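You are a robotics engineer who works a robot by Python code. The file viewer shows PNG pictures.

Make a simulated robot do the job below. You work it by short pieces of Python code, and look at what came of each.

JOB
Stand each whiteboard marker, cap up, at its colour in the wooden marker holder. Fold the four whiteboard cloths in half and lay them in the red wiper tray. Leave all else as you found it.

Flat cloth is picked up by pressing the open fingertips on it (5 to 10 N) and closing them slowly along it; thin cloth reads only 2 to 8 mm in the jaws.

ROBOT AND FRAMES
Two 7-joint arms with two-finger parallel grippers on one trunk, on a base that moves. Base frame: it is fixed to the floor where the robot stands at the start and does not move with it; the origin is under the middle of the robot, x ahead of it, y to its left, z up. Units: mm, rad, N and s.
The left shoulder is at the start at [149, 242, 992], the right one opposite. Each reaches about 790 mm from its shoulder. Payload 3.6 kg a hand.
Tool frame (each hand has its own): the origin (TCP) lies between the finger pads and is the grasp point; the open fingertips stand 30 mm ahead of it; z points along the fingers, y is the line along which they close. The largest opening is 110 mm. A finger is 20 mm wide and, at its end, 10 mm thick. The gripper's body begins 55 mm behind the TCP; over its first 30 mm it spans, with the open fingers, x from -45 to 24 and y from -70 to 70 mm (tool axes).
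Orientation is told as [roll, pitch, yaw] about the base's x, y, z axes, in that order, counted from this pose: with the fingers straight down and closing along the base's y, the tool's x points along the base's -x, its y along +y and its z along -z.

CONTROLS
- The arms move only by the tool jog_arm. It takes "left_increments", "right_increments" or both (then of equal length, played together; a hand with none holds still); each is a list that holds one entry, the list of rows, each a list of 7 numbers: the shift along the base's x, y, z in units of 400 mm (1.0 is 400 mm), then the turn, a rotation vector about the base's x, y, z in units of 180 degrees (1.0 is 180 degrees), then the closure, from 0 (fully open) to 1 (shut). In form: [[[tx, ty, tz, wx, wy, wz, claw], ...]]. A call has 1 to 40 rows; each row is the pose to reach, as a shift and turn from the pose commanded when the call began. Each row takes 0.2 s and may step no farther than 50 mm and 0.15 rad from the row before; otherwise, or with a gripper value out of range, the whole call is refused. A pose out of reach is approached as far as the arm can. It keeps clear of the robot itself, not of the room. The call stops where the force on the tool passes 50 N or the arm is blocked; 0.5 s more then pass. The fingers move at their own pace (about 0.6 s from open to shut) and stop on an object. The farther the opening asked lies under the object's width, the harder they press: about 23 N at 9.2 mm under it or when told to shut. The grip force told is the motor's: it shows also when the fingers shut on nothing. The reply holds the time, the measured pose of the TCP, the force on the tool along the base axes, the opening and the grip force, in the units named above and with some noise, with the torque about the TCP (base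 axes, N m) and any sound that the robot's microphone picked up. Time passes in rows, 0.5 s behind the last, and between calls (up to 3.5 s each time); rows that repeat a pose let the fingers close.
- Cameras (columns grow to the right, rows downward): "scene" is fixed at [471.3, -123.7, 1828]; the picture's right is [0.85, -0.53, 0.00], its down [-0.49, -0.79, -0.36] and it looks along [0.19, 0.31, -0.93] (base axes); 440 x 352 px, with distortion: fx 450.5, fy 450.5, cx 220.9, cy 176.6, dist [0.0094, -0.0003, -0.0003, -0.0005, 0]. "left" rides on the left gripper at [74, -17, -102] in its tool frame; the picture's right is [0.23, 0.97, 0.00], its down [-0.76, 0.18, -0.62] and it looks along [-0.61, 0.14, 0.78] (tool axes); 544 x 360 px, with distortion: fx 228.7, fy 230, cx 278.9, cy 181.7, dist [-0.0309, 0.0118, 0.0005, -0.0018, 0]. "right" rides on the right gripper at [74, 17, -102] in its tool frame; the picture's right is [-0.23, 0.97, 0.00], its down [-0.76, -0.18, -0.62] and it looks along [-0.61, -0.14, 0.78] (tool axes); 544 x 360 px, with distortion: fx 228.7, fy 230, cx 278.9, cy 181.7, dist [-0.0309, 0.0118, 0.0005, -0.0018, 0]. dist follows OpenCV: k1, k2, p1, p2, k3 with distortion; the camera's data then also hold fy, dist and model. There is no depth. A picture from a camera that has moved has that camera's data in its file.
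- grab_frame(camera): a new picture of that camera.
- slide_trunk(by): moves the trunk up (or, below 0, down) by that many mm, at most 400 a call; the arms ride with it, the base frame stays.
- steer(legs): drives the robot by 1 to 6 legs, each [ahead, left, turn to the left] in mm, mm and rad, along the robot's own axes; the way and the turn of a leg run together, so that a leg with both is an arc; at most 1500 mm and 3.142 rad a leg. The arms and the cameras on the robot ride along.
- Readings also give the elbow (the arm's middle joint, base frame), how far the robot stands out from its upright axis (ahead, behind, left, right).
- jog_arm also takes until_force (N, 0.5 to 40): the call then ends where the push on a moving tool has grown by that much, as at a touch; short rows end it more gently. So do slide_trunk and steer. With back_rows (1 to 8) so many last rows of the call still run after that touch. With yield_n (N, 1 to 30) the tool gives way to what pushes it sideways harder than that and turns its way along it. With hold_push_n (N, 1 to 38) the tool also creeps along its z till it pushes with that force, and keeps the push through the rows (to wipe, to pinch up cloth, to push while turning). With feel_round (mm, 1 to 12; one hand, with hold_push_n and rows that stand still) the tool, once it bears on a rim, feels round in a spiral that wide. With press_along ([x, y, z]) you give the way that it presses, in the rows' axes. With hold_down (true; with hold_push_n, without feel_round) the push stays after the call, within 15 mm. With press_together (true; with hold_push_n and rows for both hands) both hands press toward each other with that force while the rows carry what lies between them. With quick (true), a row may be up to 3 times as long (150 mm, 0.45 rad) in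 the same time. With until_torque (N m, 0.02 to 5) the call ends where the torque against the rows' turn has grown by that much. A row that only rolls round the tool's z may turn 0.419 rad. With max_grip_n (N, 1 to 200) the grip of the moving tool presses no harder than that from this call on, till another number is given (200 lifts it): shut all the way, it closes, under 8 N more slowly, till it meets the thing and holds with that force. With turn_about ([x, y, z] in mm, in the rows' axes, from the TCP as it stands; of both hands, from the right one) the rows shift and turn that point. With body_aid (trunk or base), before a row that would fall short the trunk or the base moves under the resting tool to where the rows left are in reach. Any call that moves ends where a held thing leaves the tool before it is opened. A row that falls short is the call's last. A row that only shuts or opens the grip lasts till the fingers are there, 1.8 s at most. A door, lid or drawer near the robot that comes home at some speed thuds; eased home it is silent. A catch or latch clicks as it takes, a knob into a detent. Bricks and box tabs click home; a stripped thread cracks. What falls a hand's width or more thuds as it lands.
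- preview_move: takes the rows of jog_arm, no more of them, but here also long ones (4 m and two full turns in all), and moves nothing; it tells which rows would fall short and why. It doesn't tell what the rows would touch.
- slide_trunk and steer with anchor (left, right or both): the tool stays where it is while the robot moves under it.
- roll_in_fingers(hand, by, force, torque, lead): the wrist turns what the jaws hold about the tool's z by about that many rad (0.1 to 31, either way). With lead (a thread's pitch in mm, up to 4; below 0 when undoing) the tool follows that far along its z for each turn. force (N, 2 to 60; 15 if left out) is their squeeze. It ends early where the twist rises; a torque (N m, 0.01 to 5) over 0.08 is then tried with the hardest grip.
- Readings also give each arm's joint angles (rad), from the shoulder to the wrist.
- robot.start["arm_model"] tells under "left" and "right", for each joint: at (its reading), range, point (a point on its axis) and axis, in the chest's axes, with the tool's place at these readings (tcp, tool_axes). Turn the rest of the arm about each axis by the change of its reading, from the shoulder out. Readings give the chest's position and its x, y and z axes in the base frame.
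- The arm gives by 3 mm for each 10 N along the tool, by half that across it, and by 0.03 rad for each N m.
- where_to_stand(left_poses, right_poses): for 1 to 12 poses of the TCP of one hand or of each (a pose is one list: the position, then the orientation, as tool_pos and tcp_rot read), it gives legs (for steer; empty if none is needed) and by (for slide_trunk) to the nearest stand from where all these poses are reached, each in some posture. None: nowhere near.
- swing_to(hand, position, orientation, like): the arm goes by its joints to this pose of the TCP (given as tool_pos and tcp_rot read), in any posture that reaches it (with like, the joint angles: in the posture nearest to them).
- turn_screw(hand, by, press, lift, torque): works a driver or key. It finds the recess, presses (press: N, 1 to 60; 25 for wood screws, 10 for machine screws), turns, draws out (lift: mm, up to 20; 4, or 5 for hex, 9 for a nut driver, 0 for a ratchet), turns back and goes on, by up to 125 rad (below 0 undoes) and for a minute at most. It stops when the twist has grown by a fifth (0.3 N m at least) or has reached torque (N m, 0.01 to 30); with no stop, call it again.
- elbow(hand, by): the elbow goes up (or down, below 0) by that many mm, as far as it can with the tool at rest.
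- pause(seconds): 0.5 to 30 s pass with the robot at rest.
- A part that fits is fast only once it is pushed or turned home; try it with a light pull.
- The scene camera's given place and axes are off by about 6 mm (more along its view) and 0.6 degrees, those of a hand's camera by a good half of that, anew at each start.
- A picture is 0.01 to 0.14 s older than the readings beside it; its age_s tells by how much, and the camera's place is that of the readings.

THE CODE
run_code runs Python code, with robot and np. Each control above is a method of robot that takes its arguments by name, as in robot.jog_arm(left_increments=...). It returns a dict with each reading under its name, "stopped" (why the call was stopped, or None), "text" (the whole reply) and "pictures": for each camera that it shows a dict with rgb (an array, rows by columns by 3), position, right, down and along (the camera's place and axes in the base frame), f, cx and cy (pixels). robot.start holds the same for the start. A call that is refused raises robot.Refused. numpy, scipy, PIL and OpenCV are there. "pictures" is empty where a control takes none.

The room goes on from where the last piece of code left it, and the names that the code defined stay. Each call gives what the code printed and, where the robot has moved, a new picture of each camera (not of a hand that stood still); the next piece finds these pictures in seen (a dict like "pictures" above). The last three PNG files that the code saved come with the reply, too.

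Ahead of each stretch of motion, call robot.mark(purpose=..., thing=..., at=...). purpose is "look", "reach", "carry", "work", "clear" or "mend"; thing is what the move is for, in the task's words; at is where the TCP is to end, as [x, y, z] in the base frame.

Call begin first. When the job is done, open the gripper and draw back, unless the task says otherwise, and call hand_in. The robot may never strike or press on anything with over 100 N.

Request:
begin()

```text
The code runs in /workdir/runs/start0.
t: 0.0
left_tool_pos: [473.7, 181.8, 1009.7]
left_tcp_rot: [-0.003, -0.004, 0.011]
left_ft_force: [0.0, 0.0, 0.0]
left_wrist_torque: [0.0, 0.0, 0.0]
left_opening: 109.8
left_finger_force: 0.1
left_joint angles: [2.691, 0.749, -1.794, 1.934, 2.862, -2.04, 1.847]
left_elbow: [333.9, 433.1, 1156.9]
right_tool_pos: [464.1, -166.7, 994.3]
right_tcp_rot: [0.007, 0.004, 0.0]
right_ft_force: [0.0, 0.0, 0.0]
right_wrist_torque: [0.0, 0.0, 0.0]
right_opening: 109.8
right_finger_force: 0.0
right_joint angles: [2.532, 0.744, -1.625, 1.988, -1.745, 2.105, -2.588]
right_elbow: [357.0, -431.0, 1130.0]
trunk travel left (down, up): [-113.0, 650.0]
robot x, y, heading: [-2.9, -0.5, 0.003]
stands out: [530.0, 270.0, 500.0, 490.0]
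chest position: [130.8, -0.1, 999.2]
chest axes: [[0.9322, 0.0, -0.3619], [0.0, 1.0, 0.0], [0.3619, 0.0, 0.9322]]
at 0 s; pictures: scene, right, left
```

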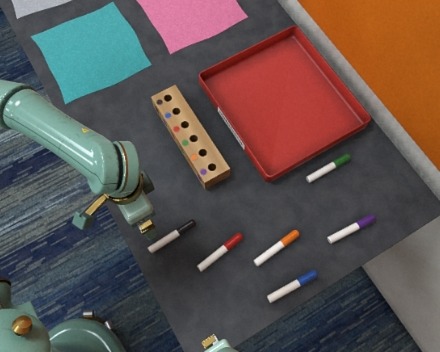

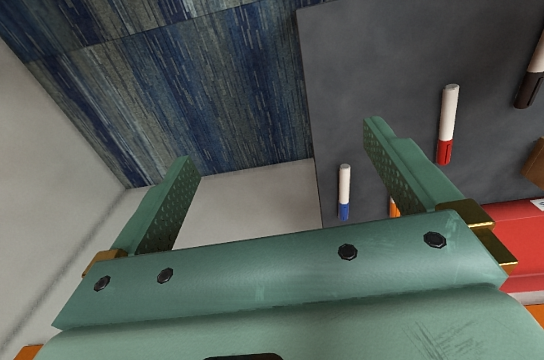

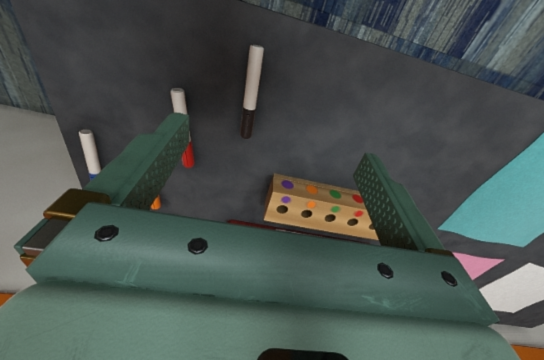

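```python
import numpy as np, cv2, json
from PIL import Image
S=robot.start
print(S.keys())
for k,v in S['pictures'].items():
    print(k,{a:(b if a!='rgb' else b.shape) for a,b in v.items()})
print(S['arm_model'])
def save(p,name,scale=3,crop=None):
    im=p['rgb'] if isinstance(p,dict) else p
    im=np.asarray(im).astype(np.uint8)
    if crop: im=im[crop[1]:crop[3],crop[0]:crop[2]]
    im=cv2.resize(im,None,fx=scale,fy=scale,interpolation=cv2.INTER_CUBIC)
    Image.fromarray(im).save(name)
save(S['pictures']['scene'],'scene.png',3)
save(S['pictures']['left'],'left.png',2.5)
save(S['pictures']['right'],'right.png',2.5)
print([m for m in dir(robot) if not m.startswith('_')])
```

```text
dict_keys(['stopped', 'text', 't', 'left_tool_pos', 'left_tcp_rot', 'left_ft_force', 'left_wrist_torque', 'left_opening', 'left_finger_force', 'left_joint angles', 'left_elbow', 'right_tool_pos', 'right_tcp_rot', 'right_ft_force', 'right_wrist_torque', 'right_opening', 'right_finger_force', 'right_joint angles', 'right_elbow', 'trunk travel left (down, up)', 'robot x, y, heading', 'stands out', 'chest position', 'chest axes', 'pictures', 'arm_model'])
scene {'position': array([ 471.3, -123.7, 1828. ]), 'right': array([ 0.8496, -0.5274,  0.    ]), 'down': array([-0.4915, -0.7918, -0.3625]), 'along': array([ 0.1912,  0.308 , -0.932 ]), 'f': 450.5, 'cx': 220.9, 'cy': 176.6, 'fy': 450.5, 'dist': array([ 0.0094, -0.0003, -0.0003, -0.0005,  0.    ]), 'model': 'radial', 'age_s': 0.099, 'rgb': (352, 440, 3)}
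right {'position': array([ 390.8, -149.9, 1095.7]), 'right': array([0.2271, 0.9739, 0.0042]), 'down': array([ 0.7646, -0.1809,  0.6186]), 'along': array([ 0.6032, -0.1373, -0.7857]), 'f': 228.7, 'cx': 278.9, 'cy': 181.7, 'fy': 230.0, 'dist': array([-0.0309,  0.0118,  0.0005, -0.0018,  0.    ]), 'model': 'radial', 'age_s': 0.098, 'rgb': (360, 544, 3)}
left {'position': array([ 399.7,  164.3, 1111.3]), 'right': array([-0.2374,  0.9714, -0.0042]), 'down': array([0.7589, 0.1883, 0.6234]), 'along': array([ 0.6064,  0.1448, -0.7819]), 'f': 228.7, 'cx': 278.9, 'cy': 181.7, 'fy': 230.0, 'dist': array([-0.0309,  0.0118,  0.0005, -0.0018,  0.    ]), 'model': 'radial', 'age_s': 0.081, 'rgb': (360, 544, 3)}
{'left': {'at': [2.69095, 0.74857, -1.79472, 1.93417, 2.86199, -2.03994, 1.84586], 'range': [[-1.15192, 2.96706], [-0.40143, 2.56563], [-2.56563, 2.56563], [0.03491, 2.51327], [-2.86234, 2.86234], [-2.86234, 2.86234], [-3.00197, 3.00197]], 'point': [[19.2, 173.7, 0.1], [19.2, 241.7, 0.1], [49.0, 305.4, 61.8], [132.9, 433.2, 220.5], [178.3, 360.5, 265.2], [245.5, 182.4, 311.0], [265.6, 182.2, 259.8]], 'axis': [[0.0, -1.0, 0.0], [-0.9005, 0.0, 0.4349], [-0.3187, -0.6806, -0.6597], [0.8123, 0.1627, -0.5602], [-0.3434, 0.9096, -0.2338], [-0.9605, 0.2282, 0.1593], [-0.3655, 0.0036, 0.9308]], 'slides': [False, False, False, False, False, False, False], 'tcp': [315.0, 181.7, 134.2], 'tool_axes': [[-0.9308, -0.0105, -0.3654], [-0.0085, 0.9999, -0.0072], [0.3655, -0.0036, -0.9308]]}, 'right': {'at': [2.53282, 0.74264, -1.62438, 1.98863, -1.74498, 2.10557, -2.5892], 'range': [[-1.15192, 2.96706], [-0.40143, 2.56563], [-2.56563, 2.56563], [0.03491, 2.51327], [-2.86234, 2.86234], [-2.86234, 2.86234], [-3.00197, 3.00197]], 'point': [[19.2, -173.7, 0.1], [19.2, -241.7, 0.1], [58.6, -305.0, 56.7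], [163.0, -431.3, 204.0], [199.8, -353.3, 247.8], [243.2, -167.9, 293.5], [263.0, -167.6, 242.2]], 'axis': [[0.0, -1.0, 0.0], [0.8208, 0.0, -0.5712], [0.4208, -0.6762, 0.6047], [-0.7989, 0.0394, 0.6001], [0.222, 0.9467, 0.2333], [-0.2458, 0.7402, -0.6259], [0.3597, 0.0062, -0.933]], 'slides': [False, False, False, False, False, False, False], 'tcp': [311.6, -166.7, 116.2], 'tool_axes': [[-0.9331, -0.0001, -0.3597], [-0.0023, 1.0, 0.0058], [0.3597, 0.0062, -0.933]]}}
['Refused', 'start']
at 0 s; pictures: scene.png, left.png, right.png
```

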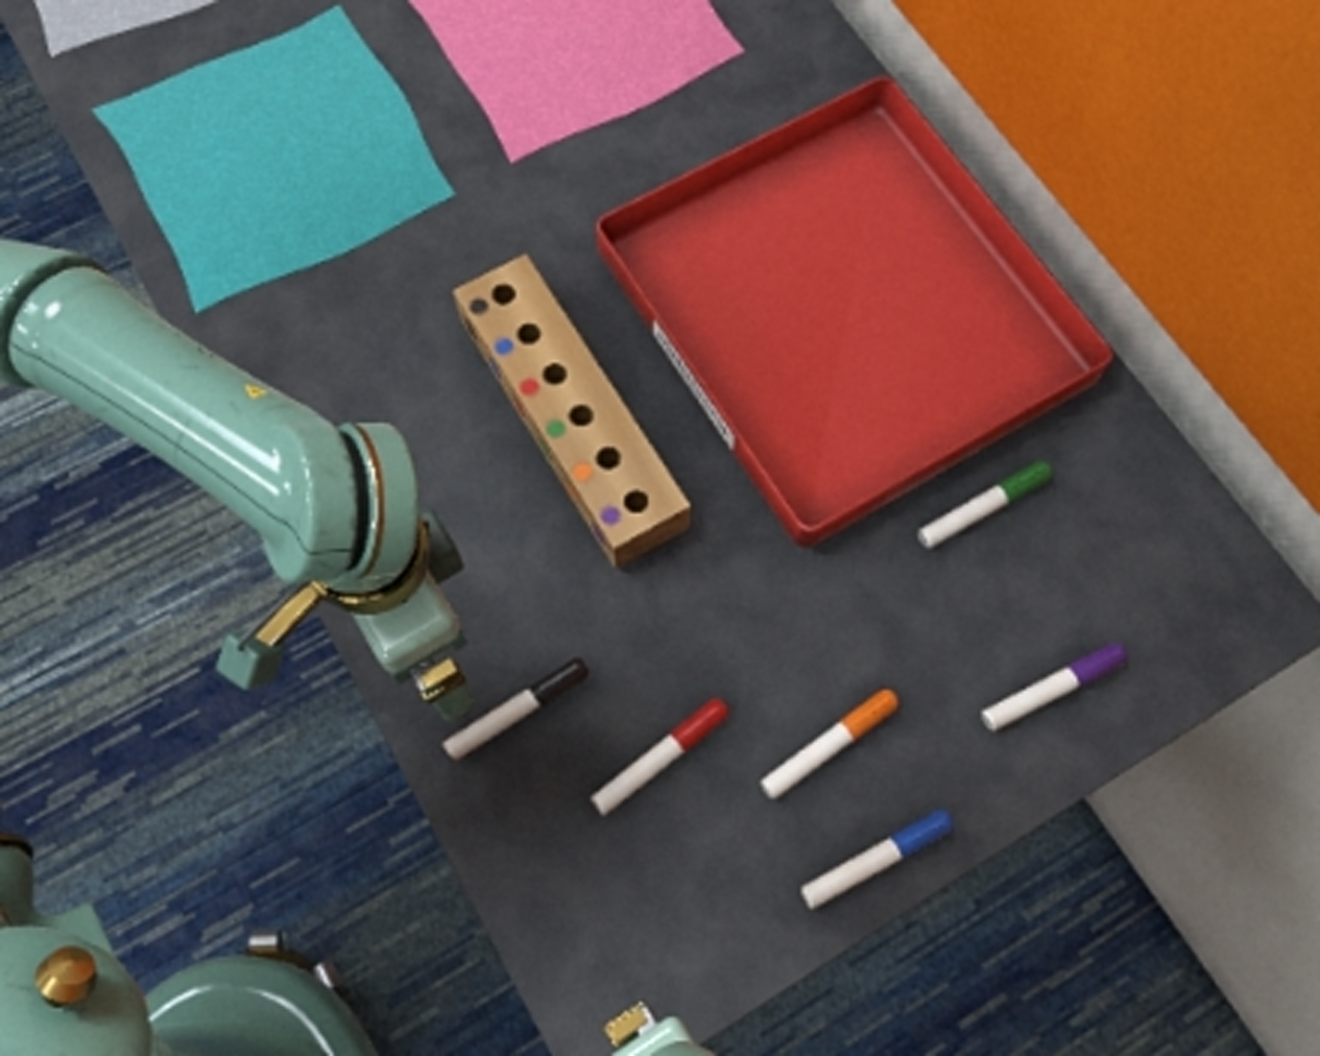

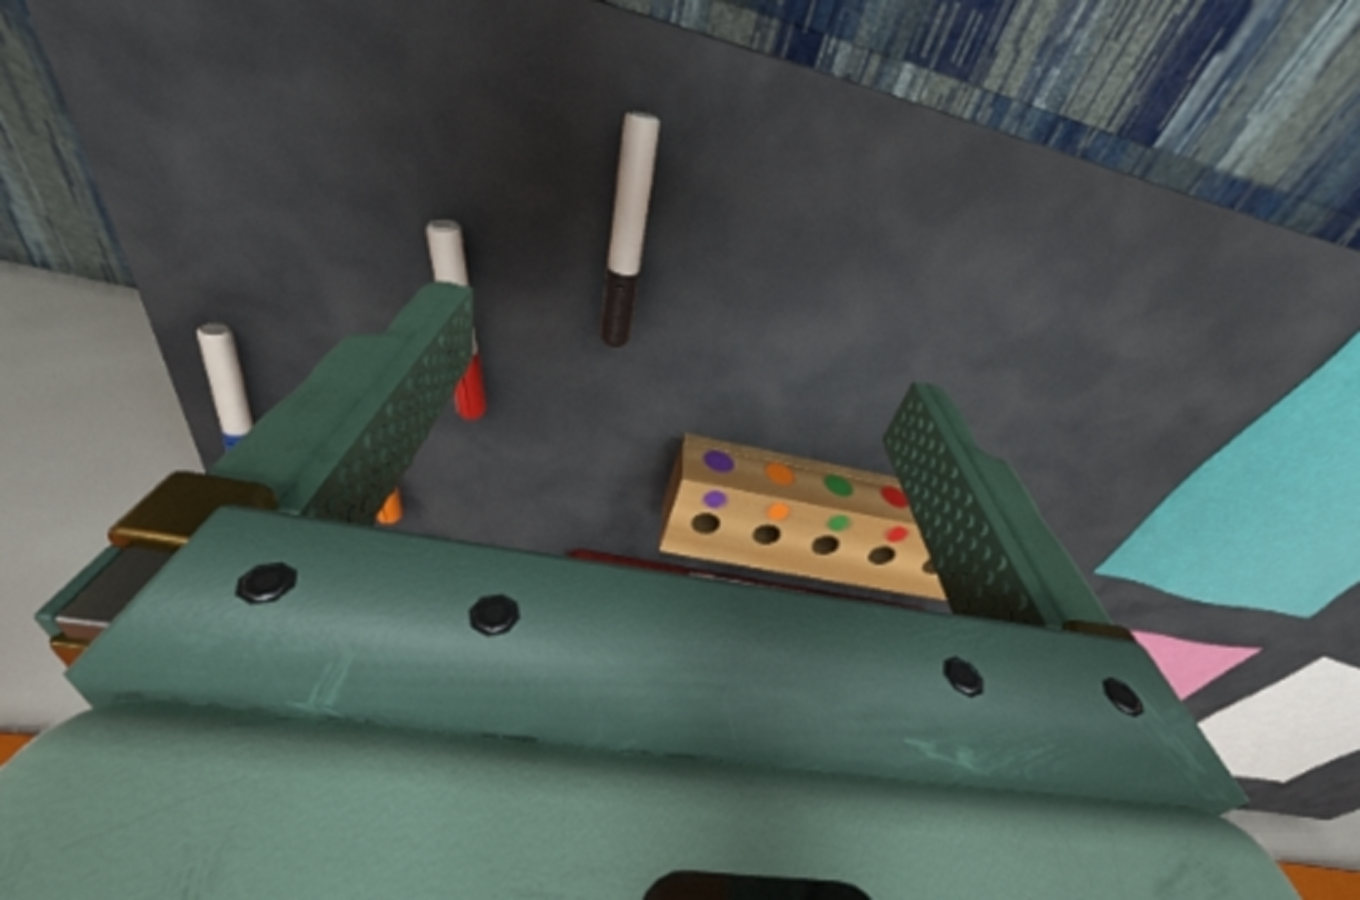

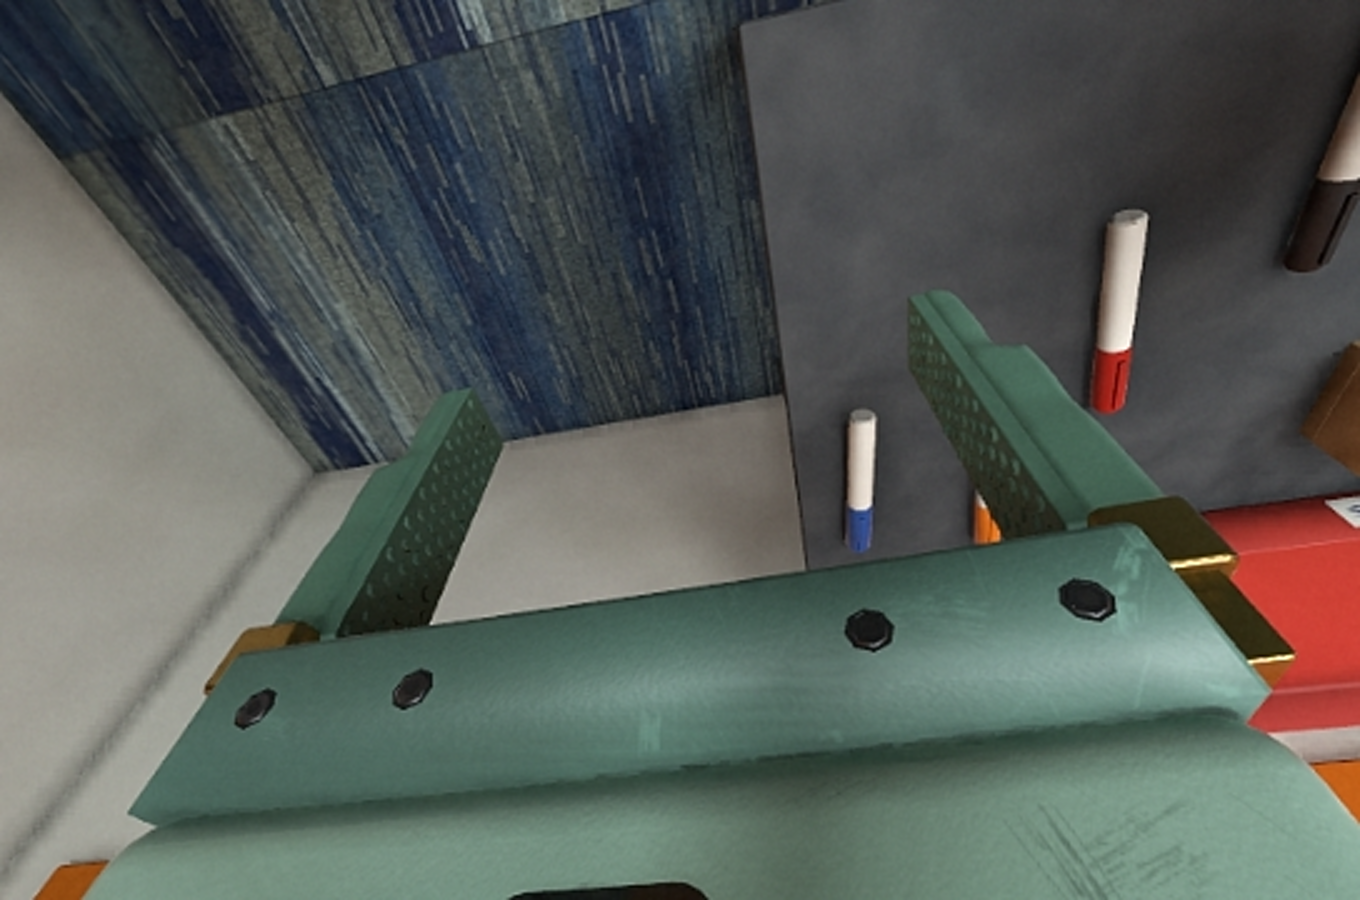

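```python
from scipy.spatial.transform import Rotation as Rot
from scipy.optimize import least_squares
np.set_printoptions(precision=2,suppress=True,linewidth=150)
def KD(p):
    K=np.array([[p['f'],0,p['cx']],[0,p.get('fy',p['f']),p['cy']],[0,0,1.]]); return K,np.array(p.get('dist',np.zeros(5)),float)
def Rc(p):
    M=np.array([p['right'],p['down'],p['along']]).T
    u,s,vt=np.linalg.svd(M); return u@vt
def ray(p,u,v):
    K,D=KD(p)
    n=cv2.undistortPoints(np.array([[[u,v]]],float),K,D)[0,0]
    d=Rc(p)@np.array([n[0],n[1],1.]); return np.array(p['position'],float),d/np.linalg.norm(d)
def onz(p,u,v,z):
    o,d=ray(p,u,v); return o+d*(z-o[2])/d[2]
def proj(p,X):
    K,D=KD(p); X=np.atleast_2d(np.array(X,float))
    Xc=(X-p['position'])@Rc(p)
    uv,_=cv2.projectPoints(Xc.reshape(-1,1,3),np.zeros(3),np.zeros(3),K,D)
    return uv.reshape(-1,2)
def tri(obs):
    A=np.zeros((3,3));b=np.zeros(3);rs=[]
    for p,u,v in obs:
        o,d=ray(p,u,v);M=np.eye(3)-np.outer(d,d);A+=M;b+=M@o;rs.append((o,M))
    X=np.linalg.solve(A,b)
    return X,np.array([np.linalg.norm(M@(X-o)) for o,M in rs])
def up(u,v,s,x0=0,y0=0): return ((u+.5)/s-.5+x0,(v+.5)/s-.5+y0)
P0=S['pictures']; sc,L0,R0=P0['scene'],P0['left'],P0['right']
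def T3(s=None,l=None,r=None):
    o=[]
    if s:o.append((sc,*up(*s,3)))
    if l:o.append((L0,*up(*l,2.5)))
    if r:o.append((R0,*up(*r,2.5)))
    return tri(o)
print('black tail',T3((449,750),(641,118)))
print('black junction',T3((534,698),(623,270),(1338,185)))
print('black tip',T3((585,667),(615,342),(1303,265)))
print('red tail',T3((597,805),(443,226),(1130,216)))
print('red tip',T3((725,708),(472,414),(1107,409)))
print('red tip LR',T3(None,(472,414),(1107,409)))
print('blue tail',T3((807,899),(213,329),(863,414)))
print('blue tip',T3((950,821),None,(858,548)))
for n,s,l in [('purple',(636,501),(705,523)),('orange',(608,457),(766,534)),('green',(581,415),(825,545)),('red',(554,373),(881,555))]:
    print(n,T3(s,l))
print('teal corner',T3((454,193),(1097,572)))
print('holder corner',T3((690,508),(660,550)), T3((615,552),(684,480)), T3((618,568),(686,436)))
```

```text
black tail (array([447.3 , 147.45, 808.03]), array([0.06, 0.06]))
black junction (array([526.04, 150.21, 795.  ]), array([3.49, 0.05, 3.51]))
black tip (array([571.47, 152.36, 792.52]), array([1.76, 1.38, 1.23]))
red tail (array([523.29,  52.31, 793.79]), array([2.5 , 2.16, 2.13]))
red tip (array([647.92,  65.82, 792.2 ]), array([2.13, 1.49, 1.91]))
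red tip LR (array([650.78,  65.58, 789.84]), array([0.57, 0.57]))
blue tail (array([619.96, -89.39, 791.11]), array([2.39, 3.02, 3.47]))
blue tip (array([744.98, -99.24, 789.08]), array([2.67, 2.67]))
purple (array([668.98, 235.25, 837.01]), array([1.61, 1.61]))
orange (array([670.2 , 279.71, 835.95]), array([2.03, 2.03]))
green (array([671.23, 323.96, 835.2 ]), array([1.87, 1.87]))
red (array([672.44, 368.82, 834.  ]), array([2.46, 2.46]))
teal corner (array([698.96, 606.22, 780.46]), array([1.39, 1.39]))
holder corner (array([702.67, 209.47, 836.33]), array([0.03, 0.03])) (array([633.14, 209.93, 837.48]), array([1.28, 1.28])) (array([635.69, 211.88, 788.32]), array([0., 0.]))
at 0 s; pictures: none, as the robot has not moved
```

```python
def s3(u,v,z): return onz(sc,*up(u,v,3),z)
mk={'black':((449,750),(585,667)),'red':((597,805),(725,708)),'orange':((767,790),(895,698)),'blue':((807,899),(950,821)),'purple':((987,720),(1125,654)),'green':((924,539),(1050,470))}
for n,(a,b) in mk.items():
    A,B=s3(*a,791),s3(*b,791); print(n,A,B,np.linalg.norm(B-A),np.degrees(np.arctan2(*(B-A)[[1,0]])))
for n,s in [('purple',(636,501)),('orange',(608,457)),('green',(581,415)),('red',(554,373)),('blue',(528,333)),('black',(503,293))]:
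    print(n,s3(*s,836))
print('tray',[s3(*s,820) for s in [(597,228),(886,76),(1114,358),(803,540)]])
print('teal',[s3(*s,782) for s in [(94,108),(339,6),(454,193),(197,312)]])
print('pink',[s3(*s,782) for s in [(512,161),(744,50),(412,0)]])
print('grey',[s3(*s,782) for s in [(52,55),(213,0),(35,0)]])
print('table',[s3(*s,781) for s in [(540,1050),(0,25),(1320,645),(835,0),(1320,605)]])
def ortho(p,z,xr,yr,res=1.0,grid=50):
    xs=np.arange(xr[1],xr[0],-res); ys=np.arange(yr[1],yr[0],-res)
    X,Y=np.meshgrid(xs,ys,indexing='ij')
    Pn=np.stack([X,Y,np.full_like(X,z,dtype=float)],-1).reshape(-1,3)
    Xc=(Pn-p['position'])@Rc(p)
    K,D=KD(p)
    x=Xc[:,0]/Xc[:,2];y=Xc[:,1]/Xc[:,2];r2=x*x+y*y
    f=1+D[0]*r2+D[1]*r2**2+D[4]*r2**3
    xd=x*f+2*D[2]*x*y+D[3]*(r2+2*x*x); yd=y*f+D[2]*(r2+2*y*y)+2*D[3]*x*y
    u=K[0,0]*xd+K[0,2]; v=K[1,1]*yd+K[1,2]
    bad=(Xc[:,2]<1)|(r2>4); u[bad]=-9;v[bad]=-9
    im=cv2.remap(np.asarray(p['rgb']).astype(np.uint8),u.reshape(X.shape).astype(np.float32),v.reshape(X.shape).astype(np.float32),cv2.INTER_CUBIC)
    if grid:
        ov=im.copy()
        for gx in np.arange(np.ceil(xr[0]/grid)*grid,xr[1],grid):
            r=int(round((xr[1]-gx)/res)); cv2.line(ov,(0,r),(im.shape[1],r),(255,255,0),1)
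        for gy in np.arange(np.ceil(yr[0]/grid)*grid,yr[1],grid):
            c=int(round((yr[1]-gy)/res)); cv2.line(ov,(c,0),(c,im.shape[0]),(255,255,0),1)
        im=cv2.addWeighted(im,0.75,ov,0.25,0)
        for gx in np.arange(np.ceil(xr[0]/grid)*grid,xr[1],grid):
            r=int(round((xr[1]-gx)/res)); cv2.putText(im,str(int(gx)),(2,r-2),0,0.4,(255,255,0),1)
        for gy in np.arange(np.ceil(yr[0]/grid)*grid,yr[1],grid):
            c=int(round((yr[1]-gy)/res)); cv2.putText(im,str(int(gy)),(c+2,12),0,0.4,(255,255,0),1)
    return im
Image.fromarray(ortho(sc,781,(300,1150),(-250,1300),1.0)).save('o1.png')
Image.fromarray(ortho(L0,781,(300,1150),(-250,1300),1.0)).save('o2.png')
```

```text
black [446.84 151.94 791.  ] [570.02 153.52 791.  ] 123.18826464943847 0.7316774191290779
red [522.45  55.13 791.  ] [646.29  67.13 791.  ] 124.42034032105602 5.536534499871813
orange [638.92  -3.75 791.  ] [764.08   3.46 791.  ] 125.36439796132504 3.2994948195064744
blue [619.62 -87.03 791.  ] [744.08 -96.65 791.  ] 124.83220187432462 -4.419906160602121
purple [814.88 -48.74 791.  ] [940.07 -63.6  791.  ] 126.06951796667703 -6.768917530792995
green [861.86 100.1  791.  ] [987.75  94.74 791.  ] 126.00950271631426 -2.4369162568797154
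purple [669.51 237.31 836.  ]
orange [670.33 281.89 836.  ]
green [670.96 325.64 836.  ]
red [671.59 370.48 836.  ]
blue [672.01 414.36 836.  ]
black [673.16 458.85 836.  ]
tray [array([778.57, 482.02, 820.  ]), array([1088.39,  482.71,  820.  ]), array([1082.27,  142.07,  820.  ]), array([768.4 , 144.08, 820.  ])]
teal [array([455.39, 867.95, 782.  ]), array([706.55, 855.51, 782.  ]), array([697.85, 606.45, 782.  ]), array([444.72, 616.03, 782.  ])]
pink [array([760.52, 609.1 , 782.  ]), array([1013.39,  602.9 ,  782.  ]), array([770.54, 824.69, 782.  ])]
grey [array([446.04, 946.39, 782.  ]), array([605.36, 926.54, 782.  ]), array([ 457.98, 1017.12,  782.  ])]
table [array([397.98, -72.54, 781.  ]), array([ 417.43, 1007.24,  781.  ]), array([1082.23, -139.57,  781.  ]), array([1122.76,  607.52,  781.  ]), array([1105.08, -114.02,  781.  ])]
at 0 s; pictures: o1.png, o2.png
```

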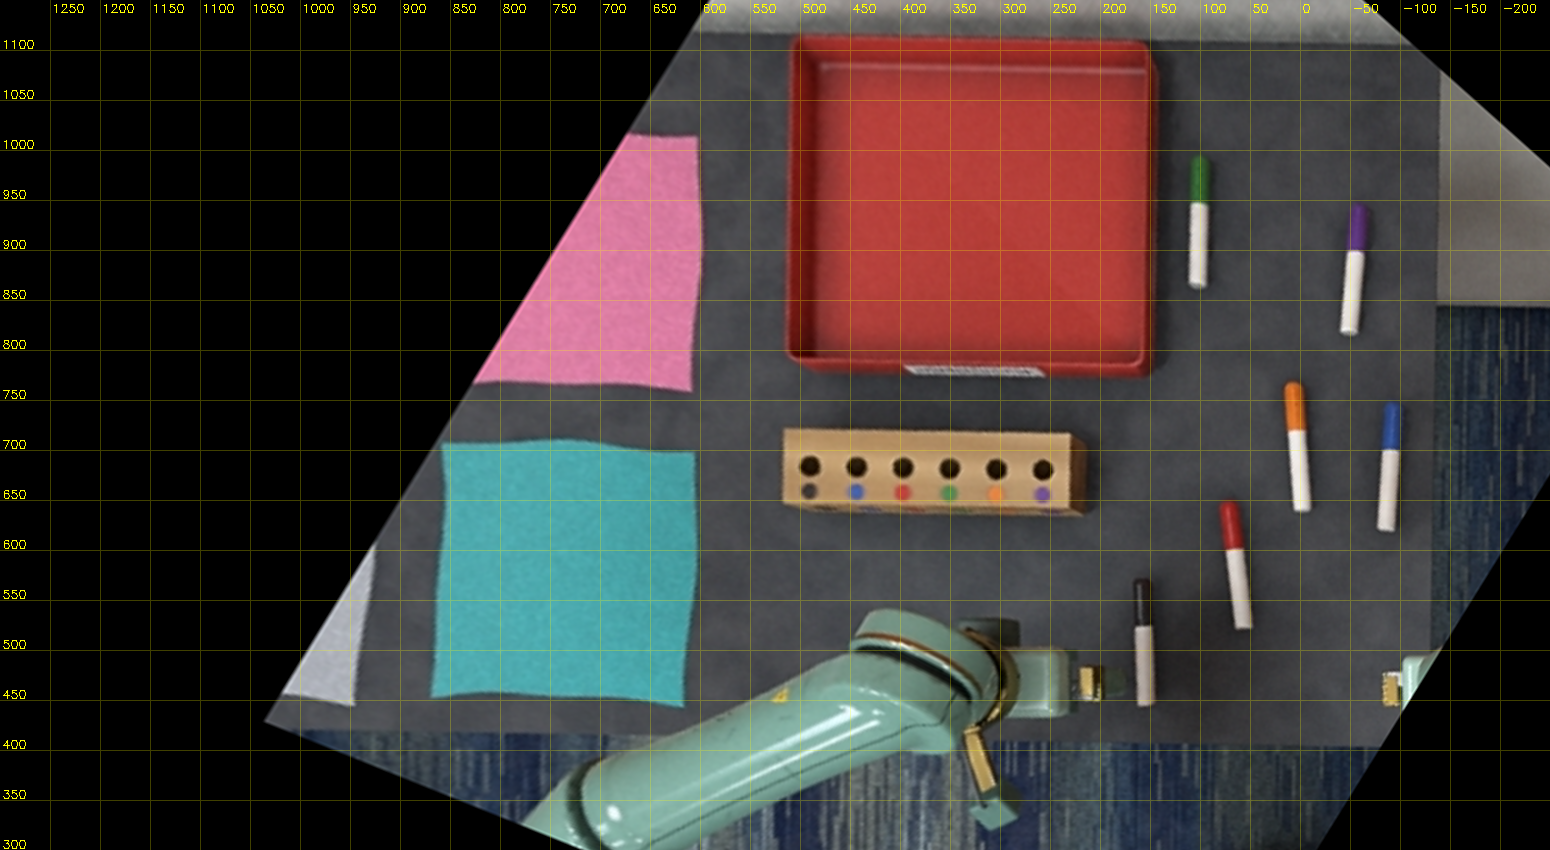

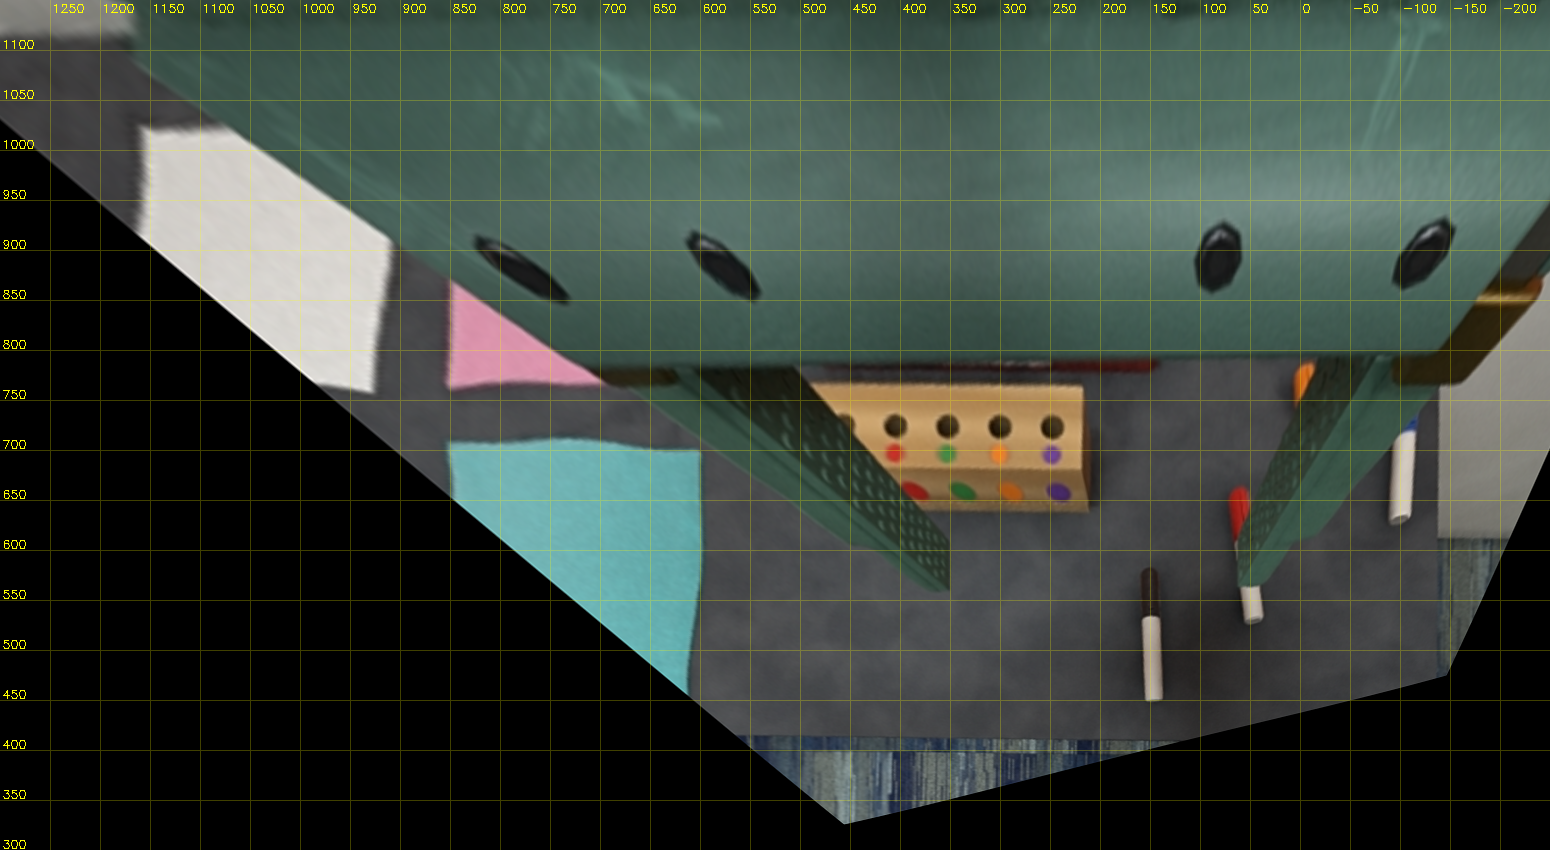

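```python
R_down=np.diag([-1.,1.,-1.])
def rpy2R(r): return Rot.from_euler('xyz',r).as_matrix()@R_down
def R2rpy(R): return Rot.from_matrix(R@R_down.T).as_euler('xyz')
def Rpy(pitch_deg,yaw_deg=0,roll_deg=0): return rpy2R(np.radians([roll_deg,pitch_deg,yaw_deg]))
print(Rpy(20)[:,2],Rpy(-70)[:,2])
print(rpy2R(S['left_tcp_rot']), np.array(S['chest axes']).T@np.array(S['arm_model']['left']['tool_axes']).T)
def pose(p,R): return [float(x) for x in p]+[float(x) for x in R2rpy(R)]
MK={}
for n,(a,b) in mk.items():
    A,B=s3(*a,791),s3(*b,791); MK[n]=(A,B)
HO={n:s3(*s,836) for n,s in [('purple',(636,501)),('orange',(608,457)),('green',(581,415)),('red',(554,373)),('blue',(528,333)),('black',(503,293))]}
for a in (0,15,30):
  for n in MK:
    A,B=MK[n]; d=(B-A)/np.linalg.norm(B-A); yaw=np.degrees(np.arctan2(d[1],d[0]))
    g=A+d*85; R=Rpy(a,yaw); p=g-R[:,2]*23
    R2=Rpy(a-90,0); p2=HO[n]+[0,0,40]-R2[:,2]*23
    r=robot.where_to_stand(left_poses=[pose(p,R),pose(p2,R2)])
    print(a,n,r['text'] if r else None)
save(sc,'base.png',6,(0,240,180,352))
```

```text
[-0.34  0.   -0.94] [ 0.94  0.   -0.34]
[[-1.   -0.01  0.  ]
 [-0.01  1.   -0.  ]
 [-0.   -0.   -1.  ]] [[-1.   -0.01  0.  ]
 [-0.01  1.   -0.  ]
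 [-0.   -0.   -1.  ]]
code4:18: UserWarning: Gimbal lock detected. Setting third angle to zero since it is not possible to uniquely determine all angles.
  r=robot.where_to_stand(left_poses=[pose(p,R),pose(p2,R2)])
0 black legs: []
by: 0.0
0 red legs: []
by: -100.0
0 orange legs: [[75.0, -75.0, 0.0], [0.0, 0.0, -0.262]]
by: 0.0
0 blue legs: [[150.0, -75.0, 0.0]]
by: 0.0
0 purple legs: [[150.0, -225.0, 0.0], [0.0, 0.0, -0.524]]
by: -100.0
0 green legs: [[375.0, -375.0, 0.0]]
by: 0.0
15 black legs: []
by: 0.0
15 red legs: [[75.0, 0.0, 0.0]]
by: 0.0
15 orange legs: [[150.0, -150.0, 0.0]]
by: 0.0
15 blue legs: [[150.0, -225.0, 0.0]]
by: 0.0
15 purple legs: [[375.0, -375.0, 0.0]]
by: 0.0
15 green legs: [[450.0, -375.0, 0.0]]
by: 0.0
30 black legs: []
by: -100.0
30 red legs: [[75.0, 0.0, 0.0]]
by: -100.0
30 orange legs: [[150.0, -150.0, 0.0], [0.0, 0.0, -0.262]]
by: 0.0
30 blue legs: [[150.0, -150.0, 0.0], [0.0, 0.0, -0.262]]
by: 0.0
30 purple legs: [[375.0, -375.0, 0.0]]
by: 0.0
30 green legs: [[450.0, -375.0, 0.0]]
by: -100.0
at 0 s; pictures: scene, base.png
```

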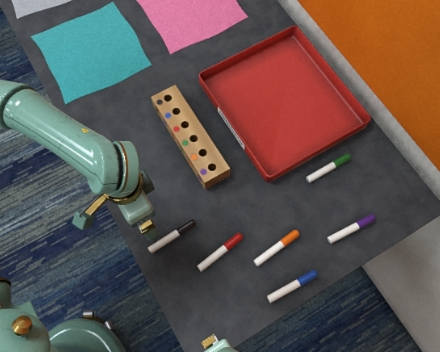

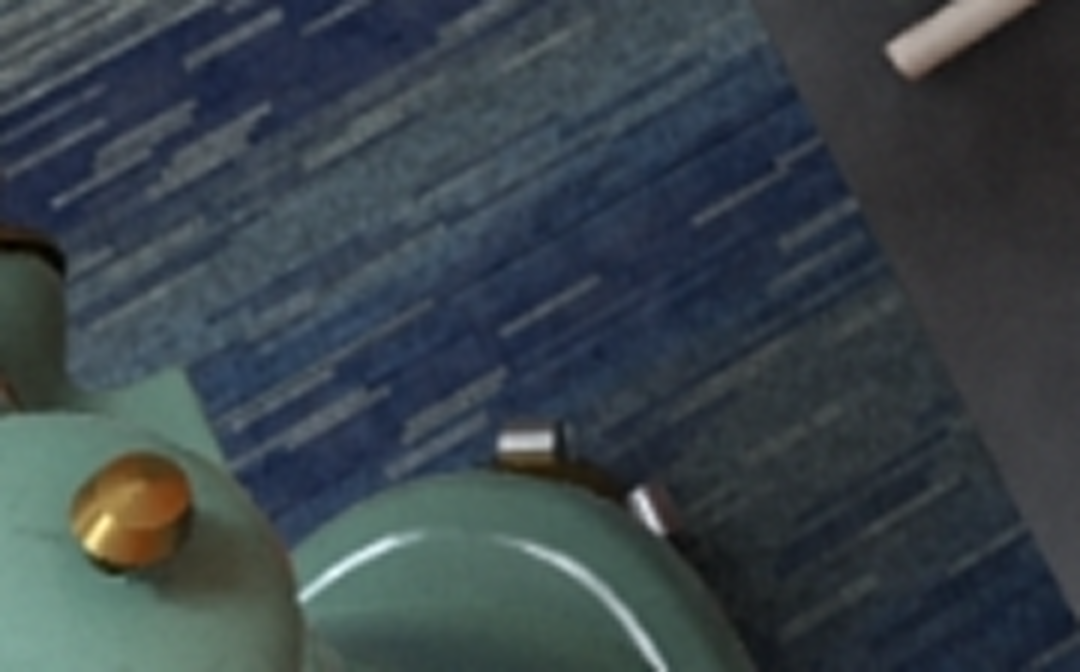

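```python
AM=S['arm_model']
def fk(side,q,full=False):
    m=AM[side]; R=np.eye(3); t=np.zeros(3); pts=[];axs=[]
    for i in range(7):
        a=np.array(m['axis'][i]);a=a/np.linalg.norm(a);p=np.array(m['point'][i])
        pts.append(R@p+t);axs.append(R@a)
        Ri=Rot.from_rotvec(a*(q[i]-m['at'][i])).as_matrix()
        t=R@(p-Ri@p)+t; R=R@Ri
    T=np.array(m['tool_axes']).T; u,s,vt=np.linalg.svd(T);T=u@vt
    if full: return R@np.array(m['tcp'])+t,R@T,np.array(pts),np.array(axs)
    return R@np.array(m['tcp'])+t,R@T
def chest(r): return np.array(r['chest position']),np.array(r['chest axes']).T
cp,cR=chest(S)
im=cv2.resize(sc['rgb'].astype(np.uint8),None,fx=3,fy=3,interpolation=cv2.INTER_CUBIC)
im=cv2.copyMakeBorder(im,0,400,300,0,cv2.BORDER_CONSTANT)
def dot(X,c,txt=None):
    u,v=proj(sc,X)[0]; c0=(int(u*3+1+300),int(v*3+1)); cv2.circle(im,c0,4,c,-1)
    if txt: cv2.putText(im,txt,c0,0,0.5,c,1)
for side in ('left','right'):
    p,R,pts,axs=fk(side,S[side+'_joint angles'],True)
    print(side,cR@p+cp,(pts@cR.T+cp))
    for i,X in enumerate(pts@cR.T+cp): dot(X,(255,0,0),str(i))
dot(cp,(255,255,0),'chest')
for th in np.linspace(0,2*np.pi,60): dot([270*np.cos(th),270*np.sin(th),250],(0,255,255))
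for z in (0,250,500,781): dot([0,0,z],(255,0,255),str(z))
Image.fromarray(im).save('ov.png')
```

```text
left [ 473.04  181.61 1010.55] [[ 148.73  173.6   992.34]
 [ 148.73  241.6   992.34]
 [ 198.82  305.33 1039.06]
 [ 334.41  433.2  1156.62]
 [ 392.9   360.53 1181.95]
 [ 472.12  182.45 1200.51]
 [ 472.36  182.21 1145.51]]
right [ 463.66 -167.2   994.48] [[ 148.73 -173.8   992.34]
 [ 148.73 -241.8   992.34]
 [ 205.91 -305.19 1030.75]
 [ 356.48 -431.74 1130.05]
 [ 406.82 -353.86 1157.56]
 [ 464.21 -168.58 1184.51]
 [ 464.06 -168.23 1129.53]]
at 0 s; pictures: ov.png
```

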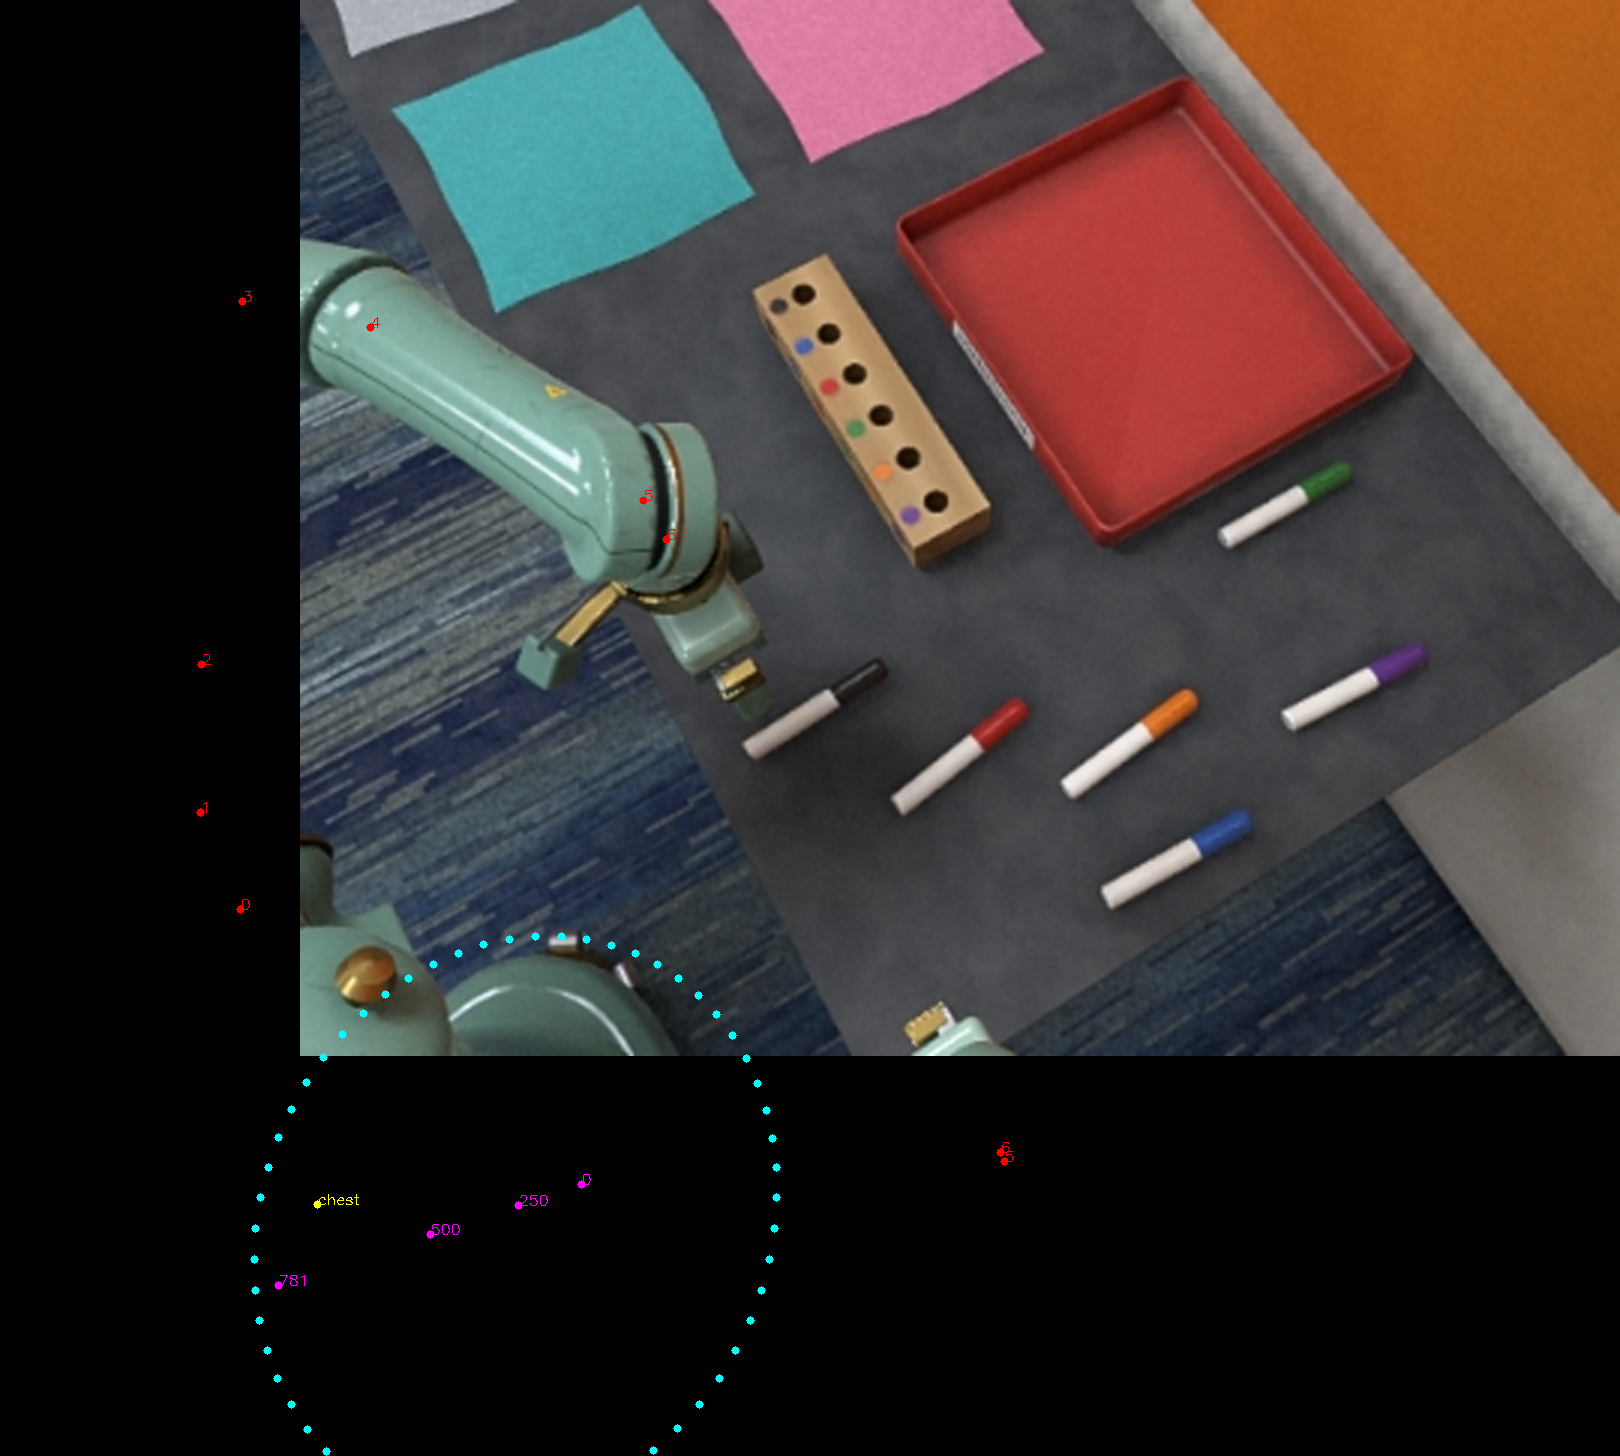

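```python
import warnings; warnings.filterwarnings('ignore')
for x in (700,750,800,850,900,950,1000,1050,1200):
    r=robot.where_to_stand(left_poses=[pose([x,242,805],Rpy(0))])
    print(x,r['text'].replace('\n',' ') if r else None)
for x in (850,950,1050):
    r=robot.where_to_stand(left_poses=[pose([x,742,805],Rpy(0))])
    print('y742',x,r['text'].replace('\n',' ') if r else None)
for x in (720,750,780,810,840,870):
    d=(np.array([x,242,805])-S['left_tool_pos'])/400
    r=robot.preview_move(left_increments=[[[*d,0,0,0,0]]])
    print(x,r['text'])
```

```text
700 legs: [[75.0, 0.0, 0.0]] by: 0.0
750 legs: [[150.0, 0.0, 0.0]] by: 0.0
800 legs: [[150.0, 0.0, 0.0], [0.0, 0.0, -0.262]] by: 0.0
850 legs: [[150.0, 0.0, 0.0], [0.0, 0.0, -0.524]] by: 0.0
900 legs: [[225.0, 150.0, 0.0], [0.0, 0.0, -0.524]] by: 100.0
950 legs: [[525.0, -375.0, 0.0]] by: 0.0
1000 legs: [[525.0, -375.0, 0.0]] by: -100.0
1050 legs: [[600.0, -375.0, 0.0]] by: 0.0
1200 legs: [[750.0, -375.0, 0.0]] by: 0.0
y742 850 legs: [[300.0, 450.0, 0.0]] by: 100.0
y742 950 legs: [[300.0, 450.0, 0.0], [0.0, 0.0, -0.524]] by: 100.0
y742 1050 legs: [[300.0, 675.0, 0.0], [0.0, 0.0, -1.047]] by: 100.0
720 every row is in reach
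750 every row is in reach
780 left hand would fall short: row 1 (row 1: the arm is stretched; short by 34.0 mm and 0.0 rad; the last pose is in reach with the trunk moved by -100.0 mm; with body_aid the robot looks for a place from which the rows are in reach)
810 left hand would fall short: row 1 (row 1: the arm is stretched; short by 69.0 mm and 0.0 rad; no clear posture reaches the last pose from here; it does with the base 100.0 mm ahead and 0.0 to the left; with body_aid the robot looks for a place from which the rows are in reach)
840 left hand would fall short: row 1 (row 1: the arm is stretched; short by 103.0 mm and 0.0 rad; no clear posture reaches the last pose from here; it does with the base 200.0 mm ahead and 0.0 to the left; with body_aid the robot looks for a place from which the rows are in reach)
870 left hand would fall short: row 1 (row 1: the arm is stretched; short by 137.0 mm and 0.0 rad; no clear posture reaches the last pose from here; it does with the base 200.0 mm ahead and 0.0 to the left; with body_aid the robot looks for a place from which the rows are in reach)
at 0 s; pictures: scene
```

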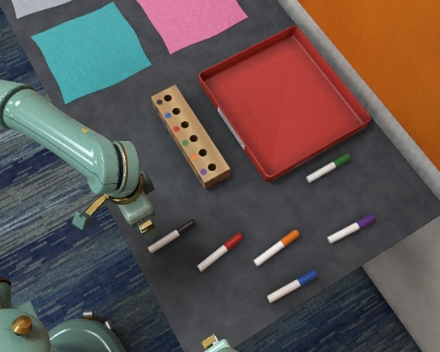

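```python
for y in (312,735,1045):
  for x in (750,780,810,840,870,900,930,960,1000):
    r=robot.where_to_stand(left_poses=[pose([x,y+200,812],Rpy(0))],right_poses=[pose([x,y-200,812],Rpy(0))])
    print(y,x,r['text'].replace('\n',' ') if r else None)
```

```text
312 750 legs: [[150.0, 225.0, 0.0]] by: 0.0
312 780 legs: [[150.0, 300.0, 0.0]] by: 0.0
312 810 legs: [[300.0, 300.0, 0.0]] by: 200.0
312 840 legs: [[300.0, 450.0, 0.0]] by: 100.0
312 870 legs: [[300.0, 450.0, 0.0]] by: 100.0
312 900 legs: [[300.0, 450.0, 0.0]] by: 100.0
312 930 legs: [[300.0, 450.0, 0.0]] by: 100.0
312 960 legs: None by: None
312 1000 legs: None by: None
735 750 legs: [[300.0, 450.0, 0.0]] by: 100.0
735 780 legs: [[300.0, 525.0, 0.0]] by: 100.0
735 810 legs: [[300.0, 525.0, 0.0]] by: 100.0
735 840 legs: [[300.0, 600.0, 0.0]] by: 100.0
735 870 legs: [[300.0, 675.0, 0.0]] by: 100.0
735 900 legs: [[300.0, 675.0, 0.0]] by: 100.0
735 930 legs: [[300.0, 675.0, 0.0]] by: 100.0
735 960 legs: [[300.0, 675.0, 0.0]] by: 100.0
735 1000 legs: None by: None
1045 750 legs: [[300.0, 825.0, 0.0]] by: 100.0
1045 780 legs: [[300.0, 825.0, 0.0]] by: 100.0
1045 810 legs: [[300.0, 900.0, 0.0]] by: 100.0
1045 840 legs: [[300.0, 900.0, 0.0]] by: 100.0
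1045 870 legs: [[300.0, 975.0, 0.0]] by: 100.0
1045 900 legs: [[300.0, 1050.0, 0.0]] by: 100.0
1045 930 legs: [[300.0, 1050.0, 0.0]] by: 100.0
1045 960 legs: [[300.0, 1050.0, 0.0]] by: 100.0
1045 1000 legs: None by: None
at 0 s; pictures: scene
```

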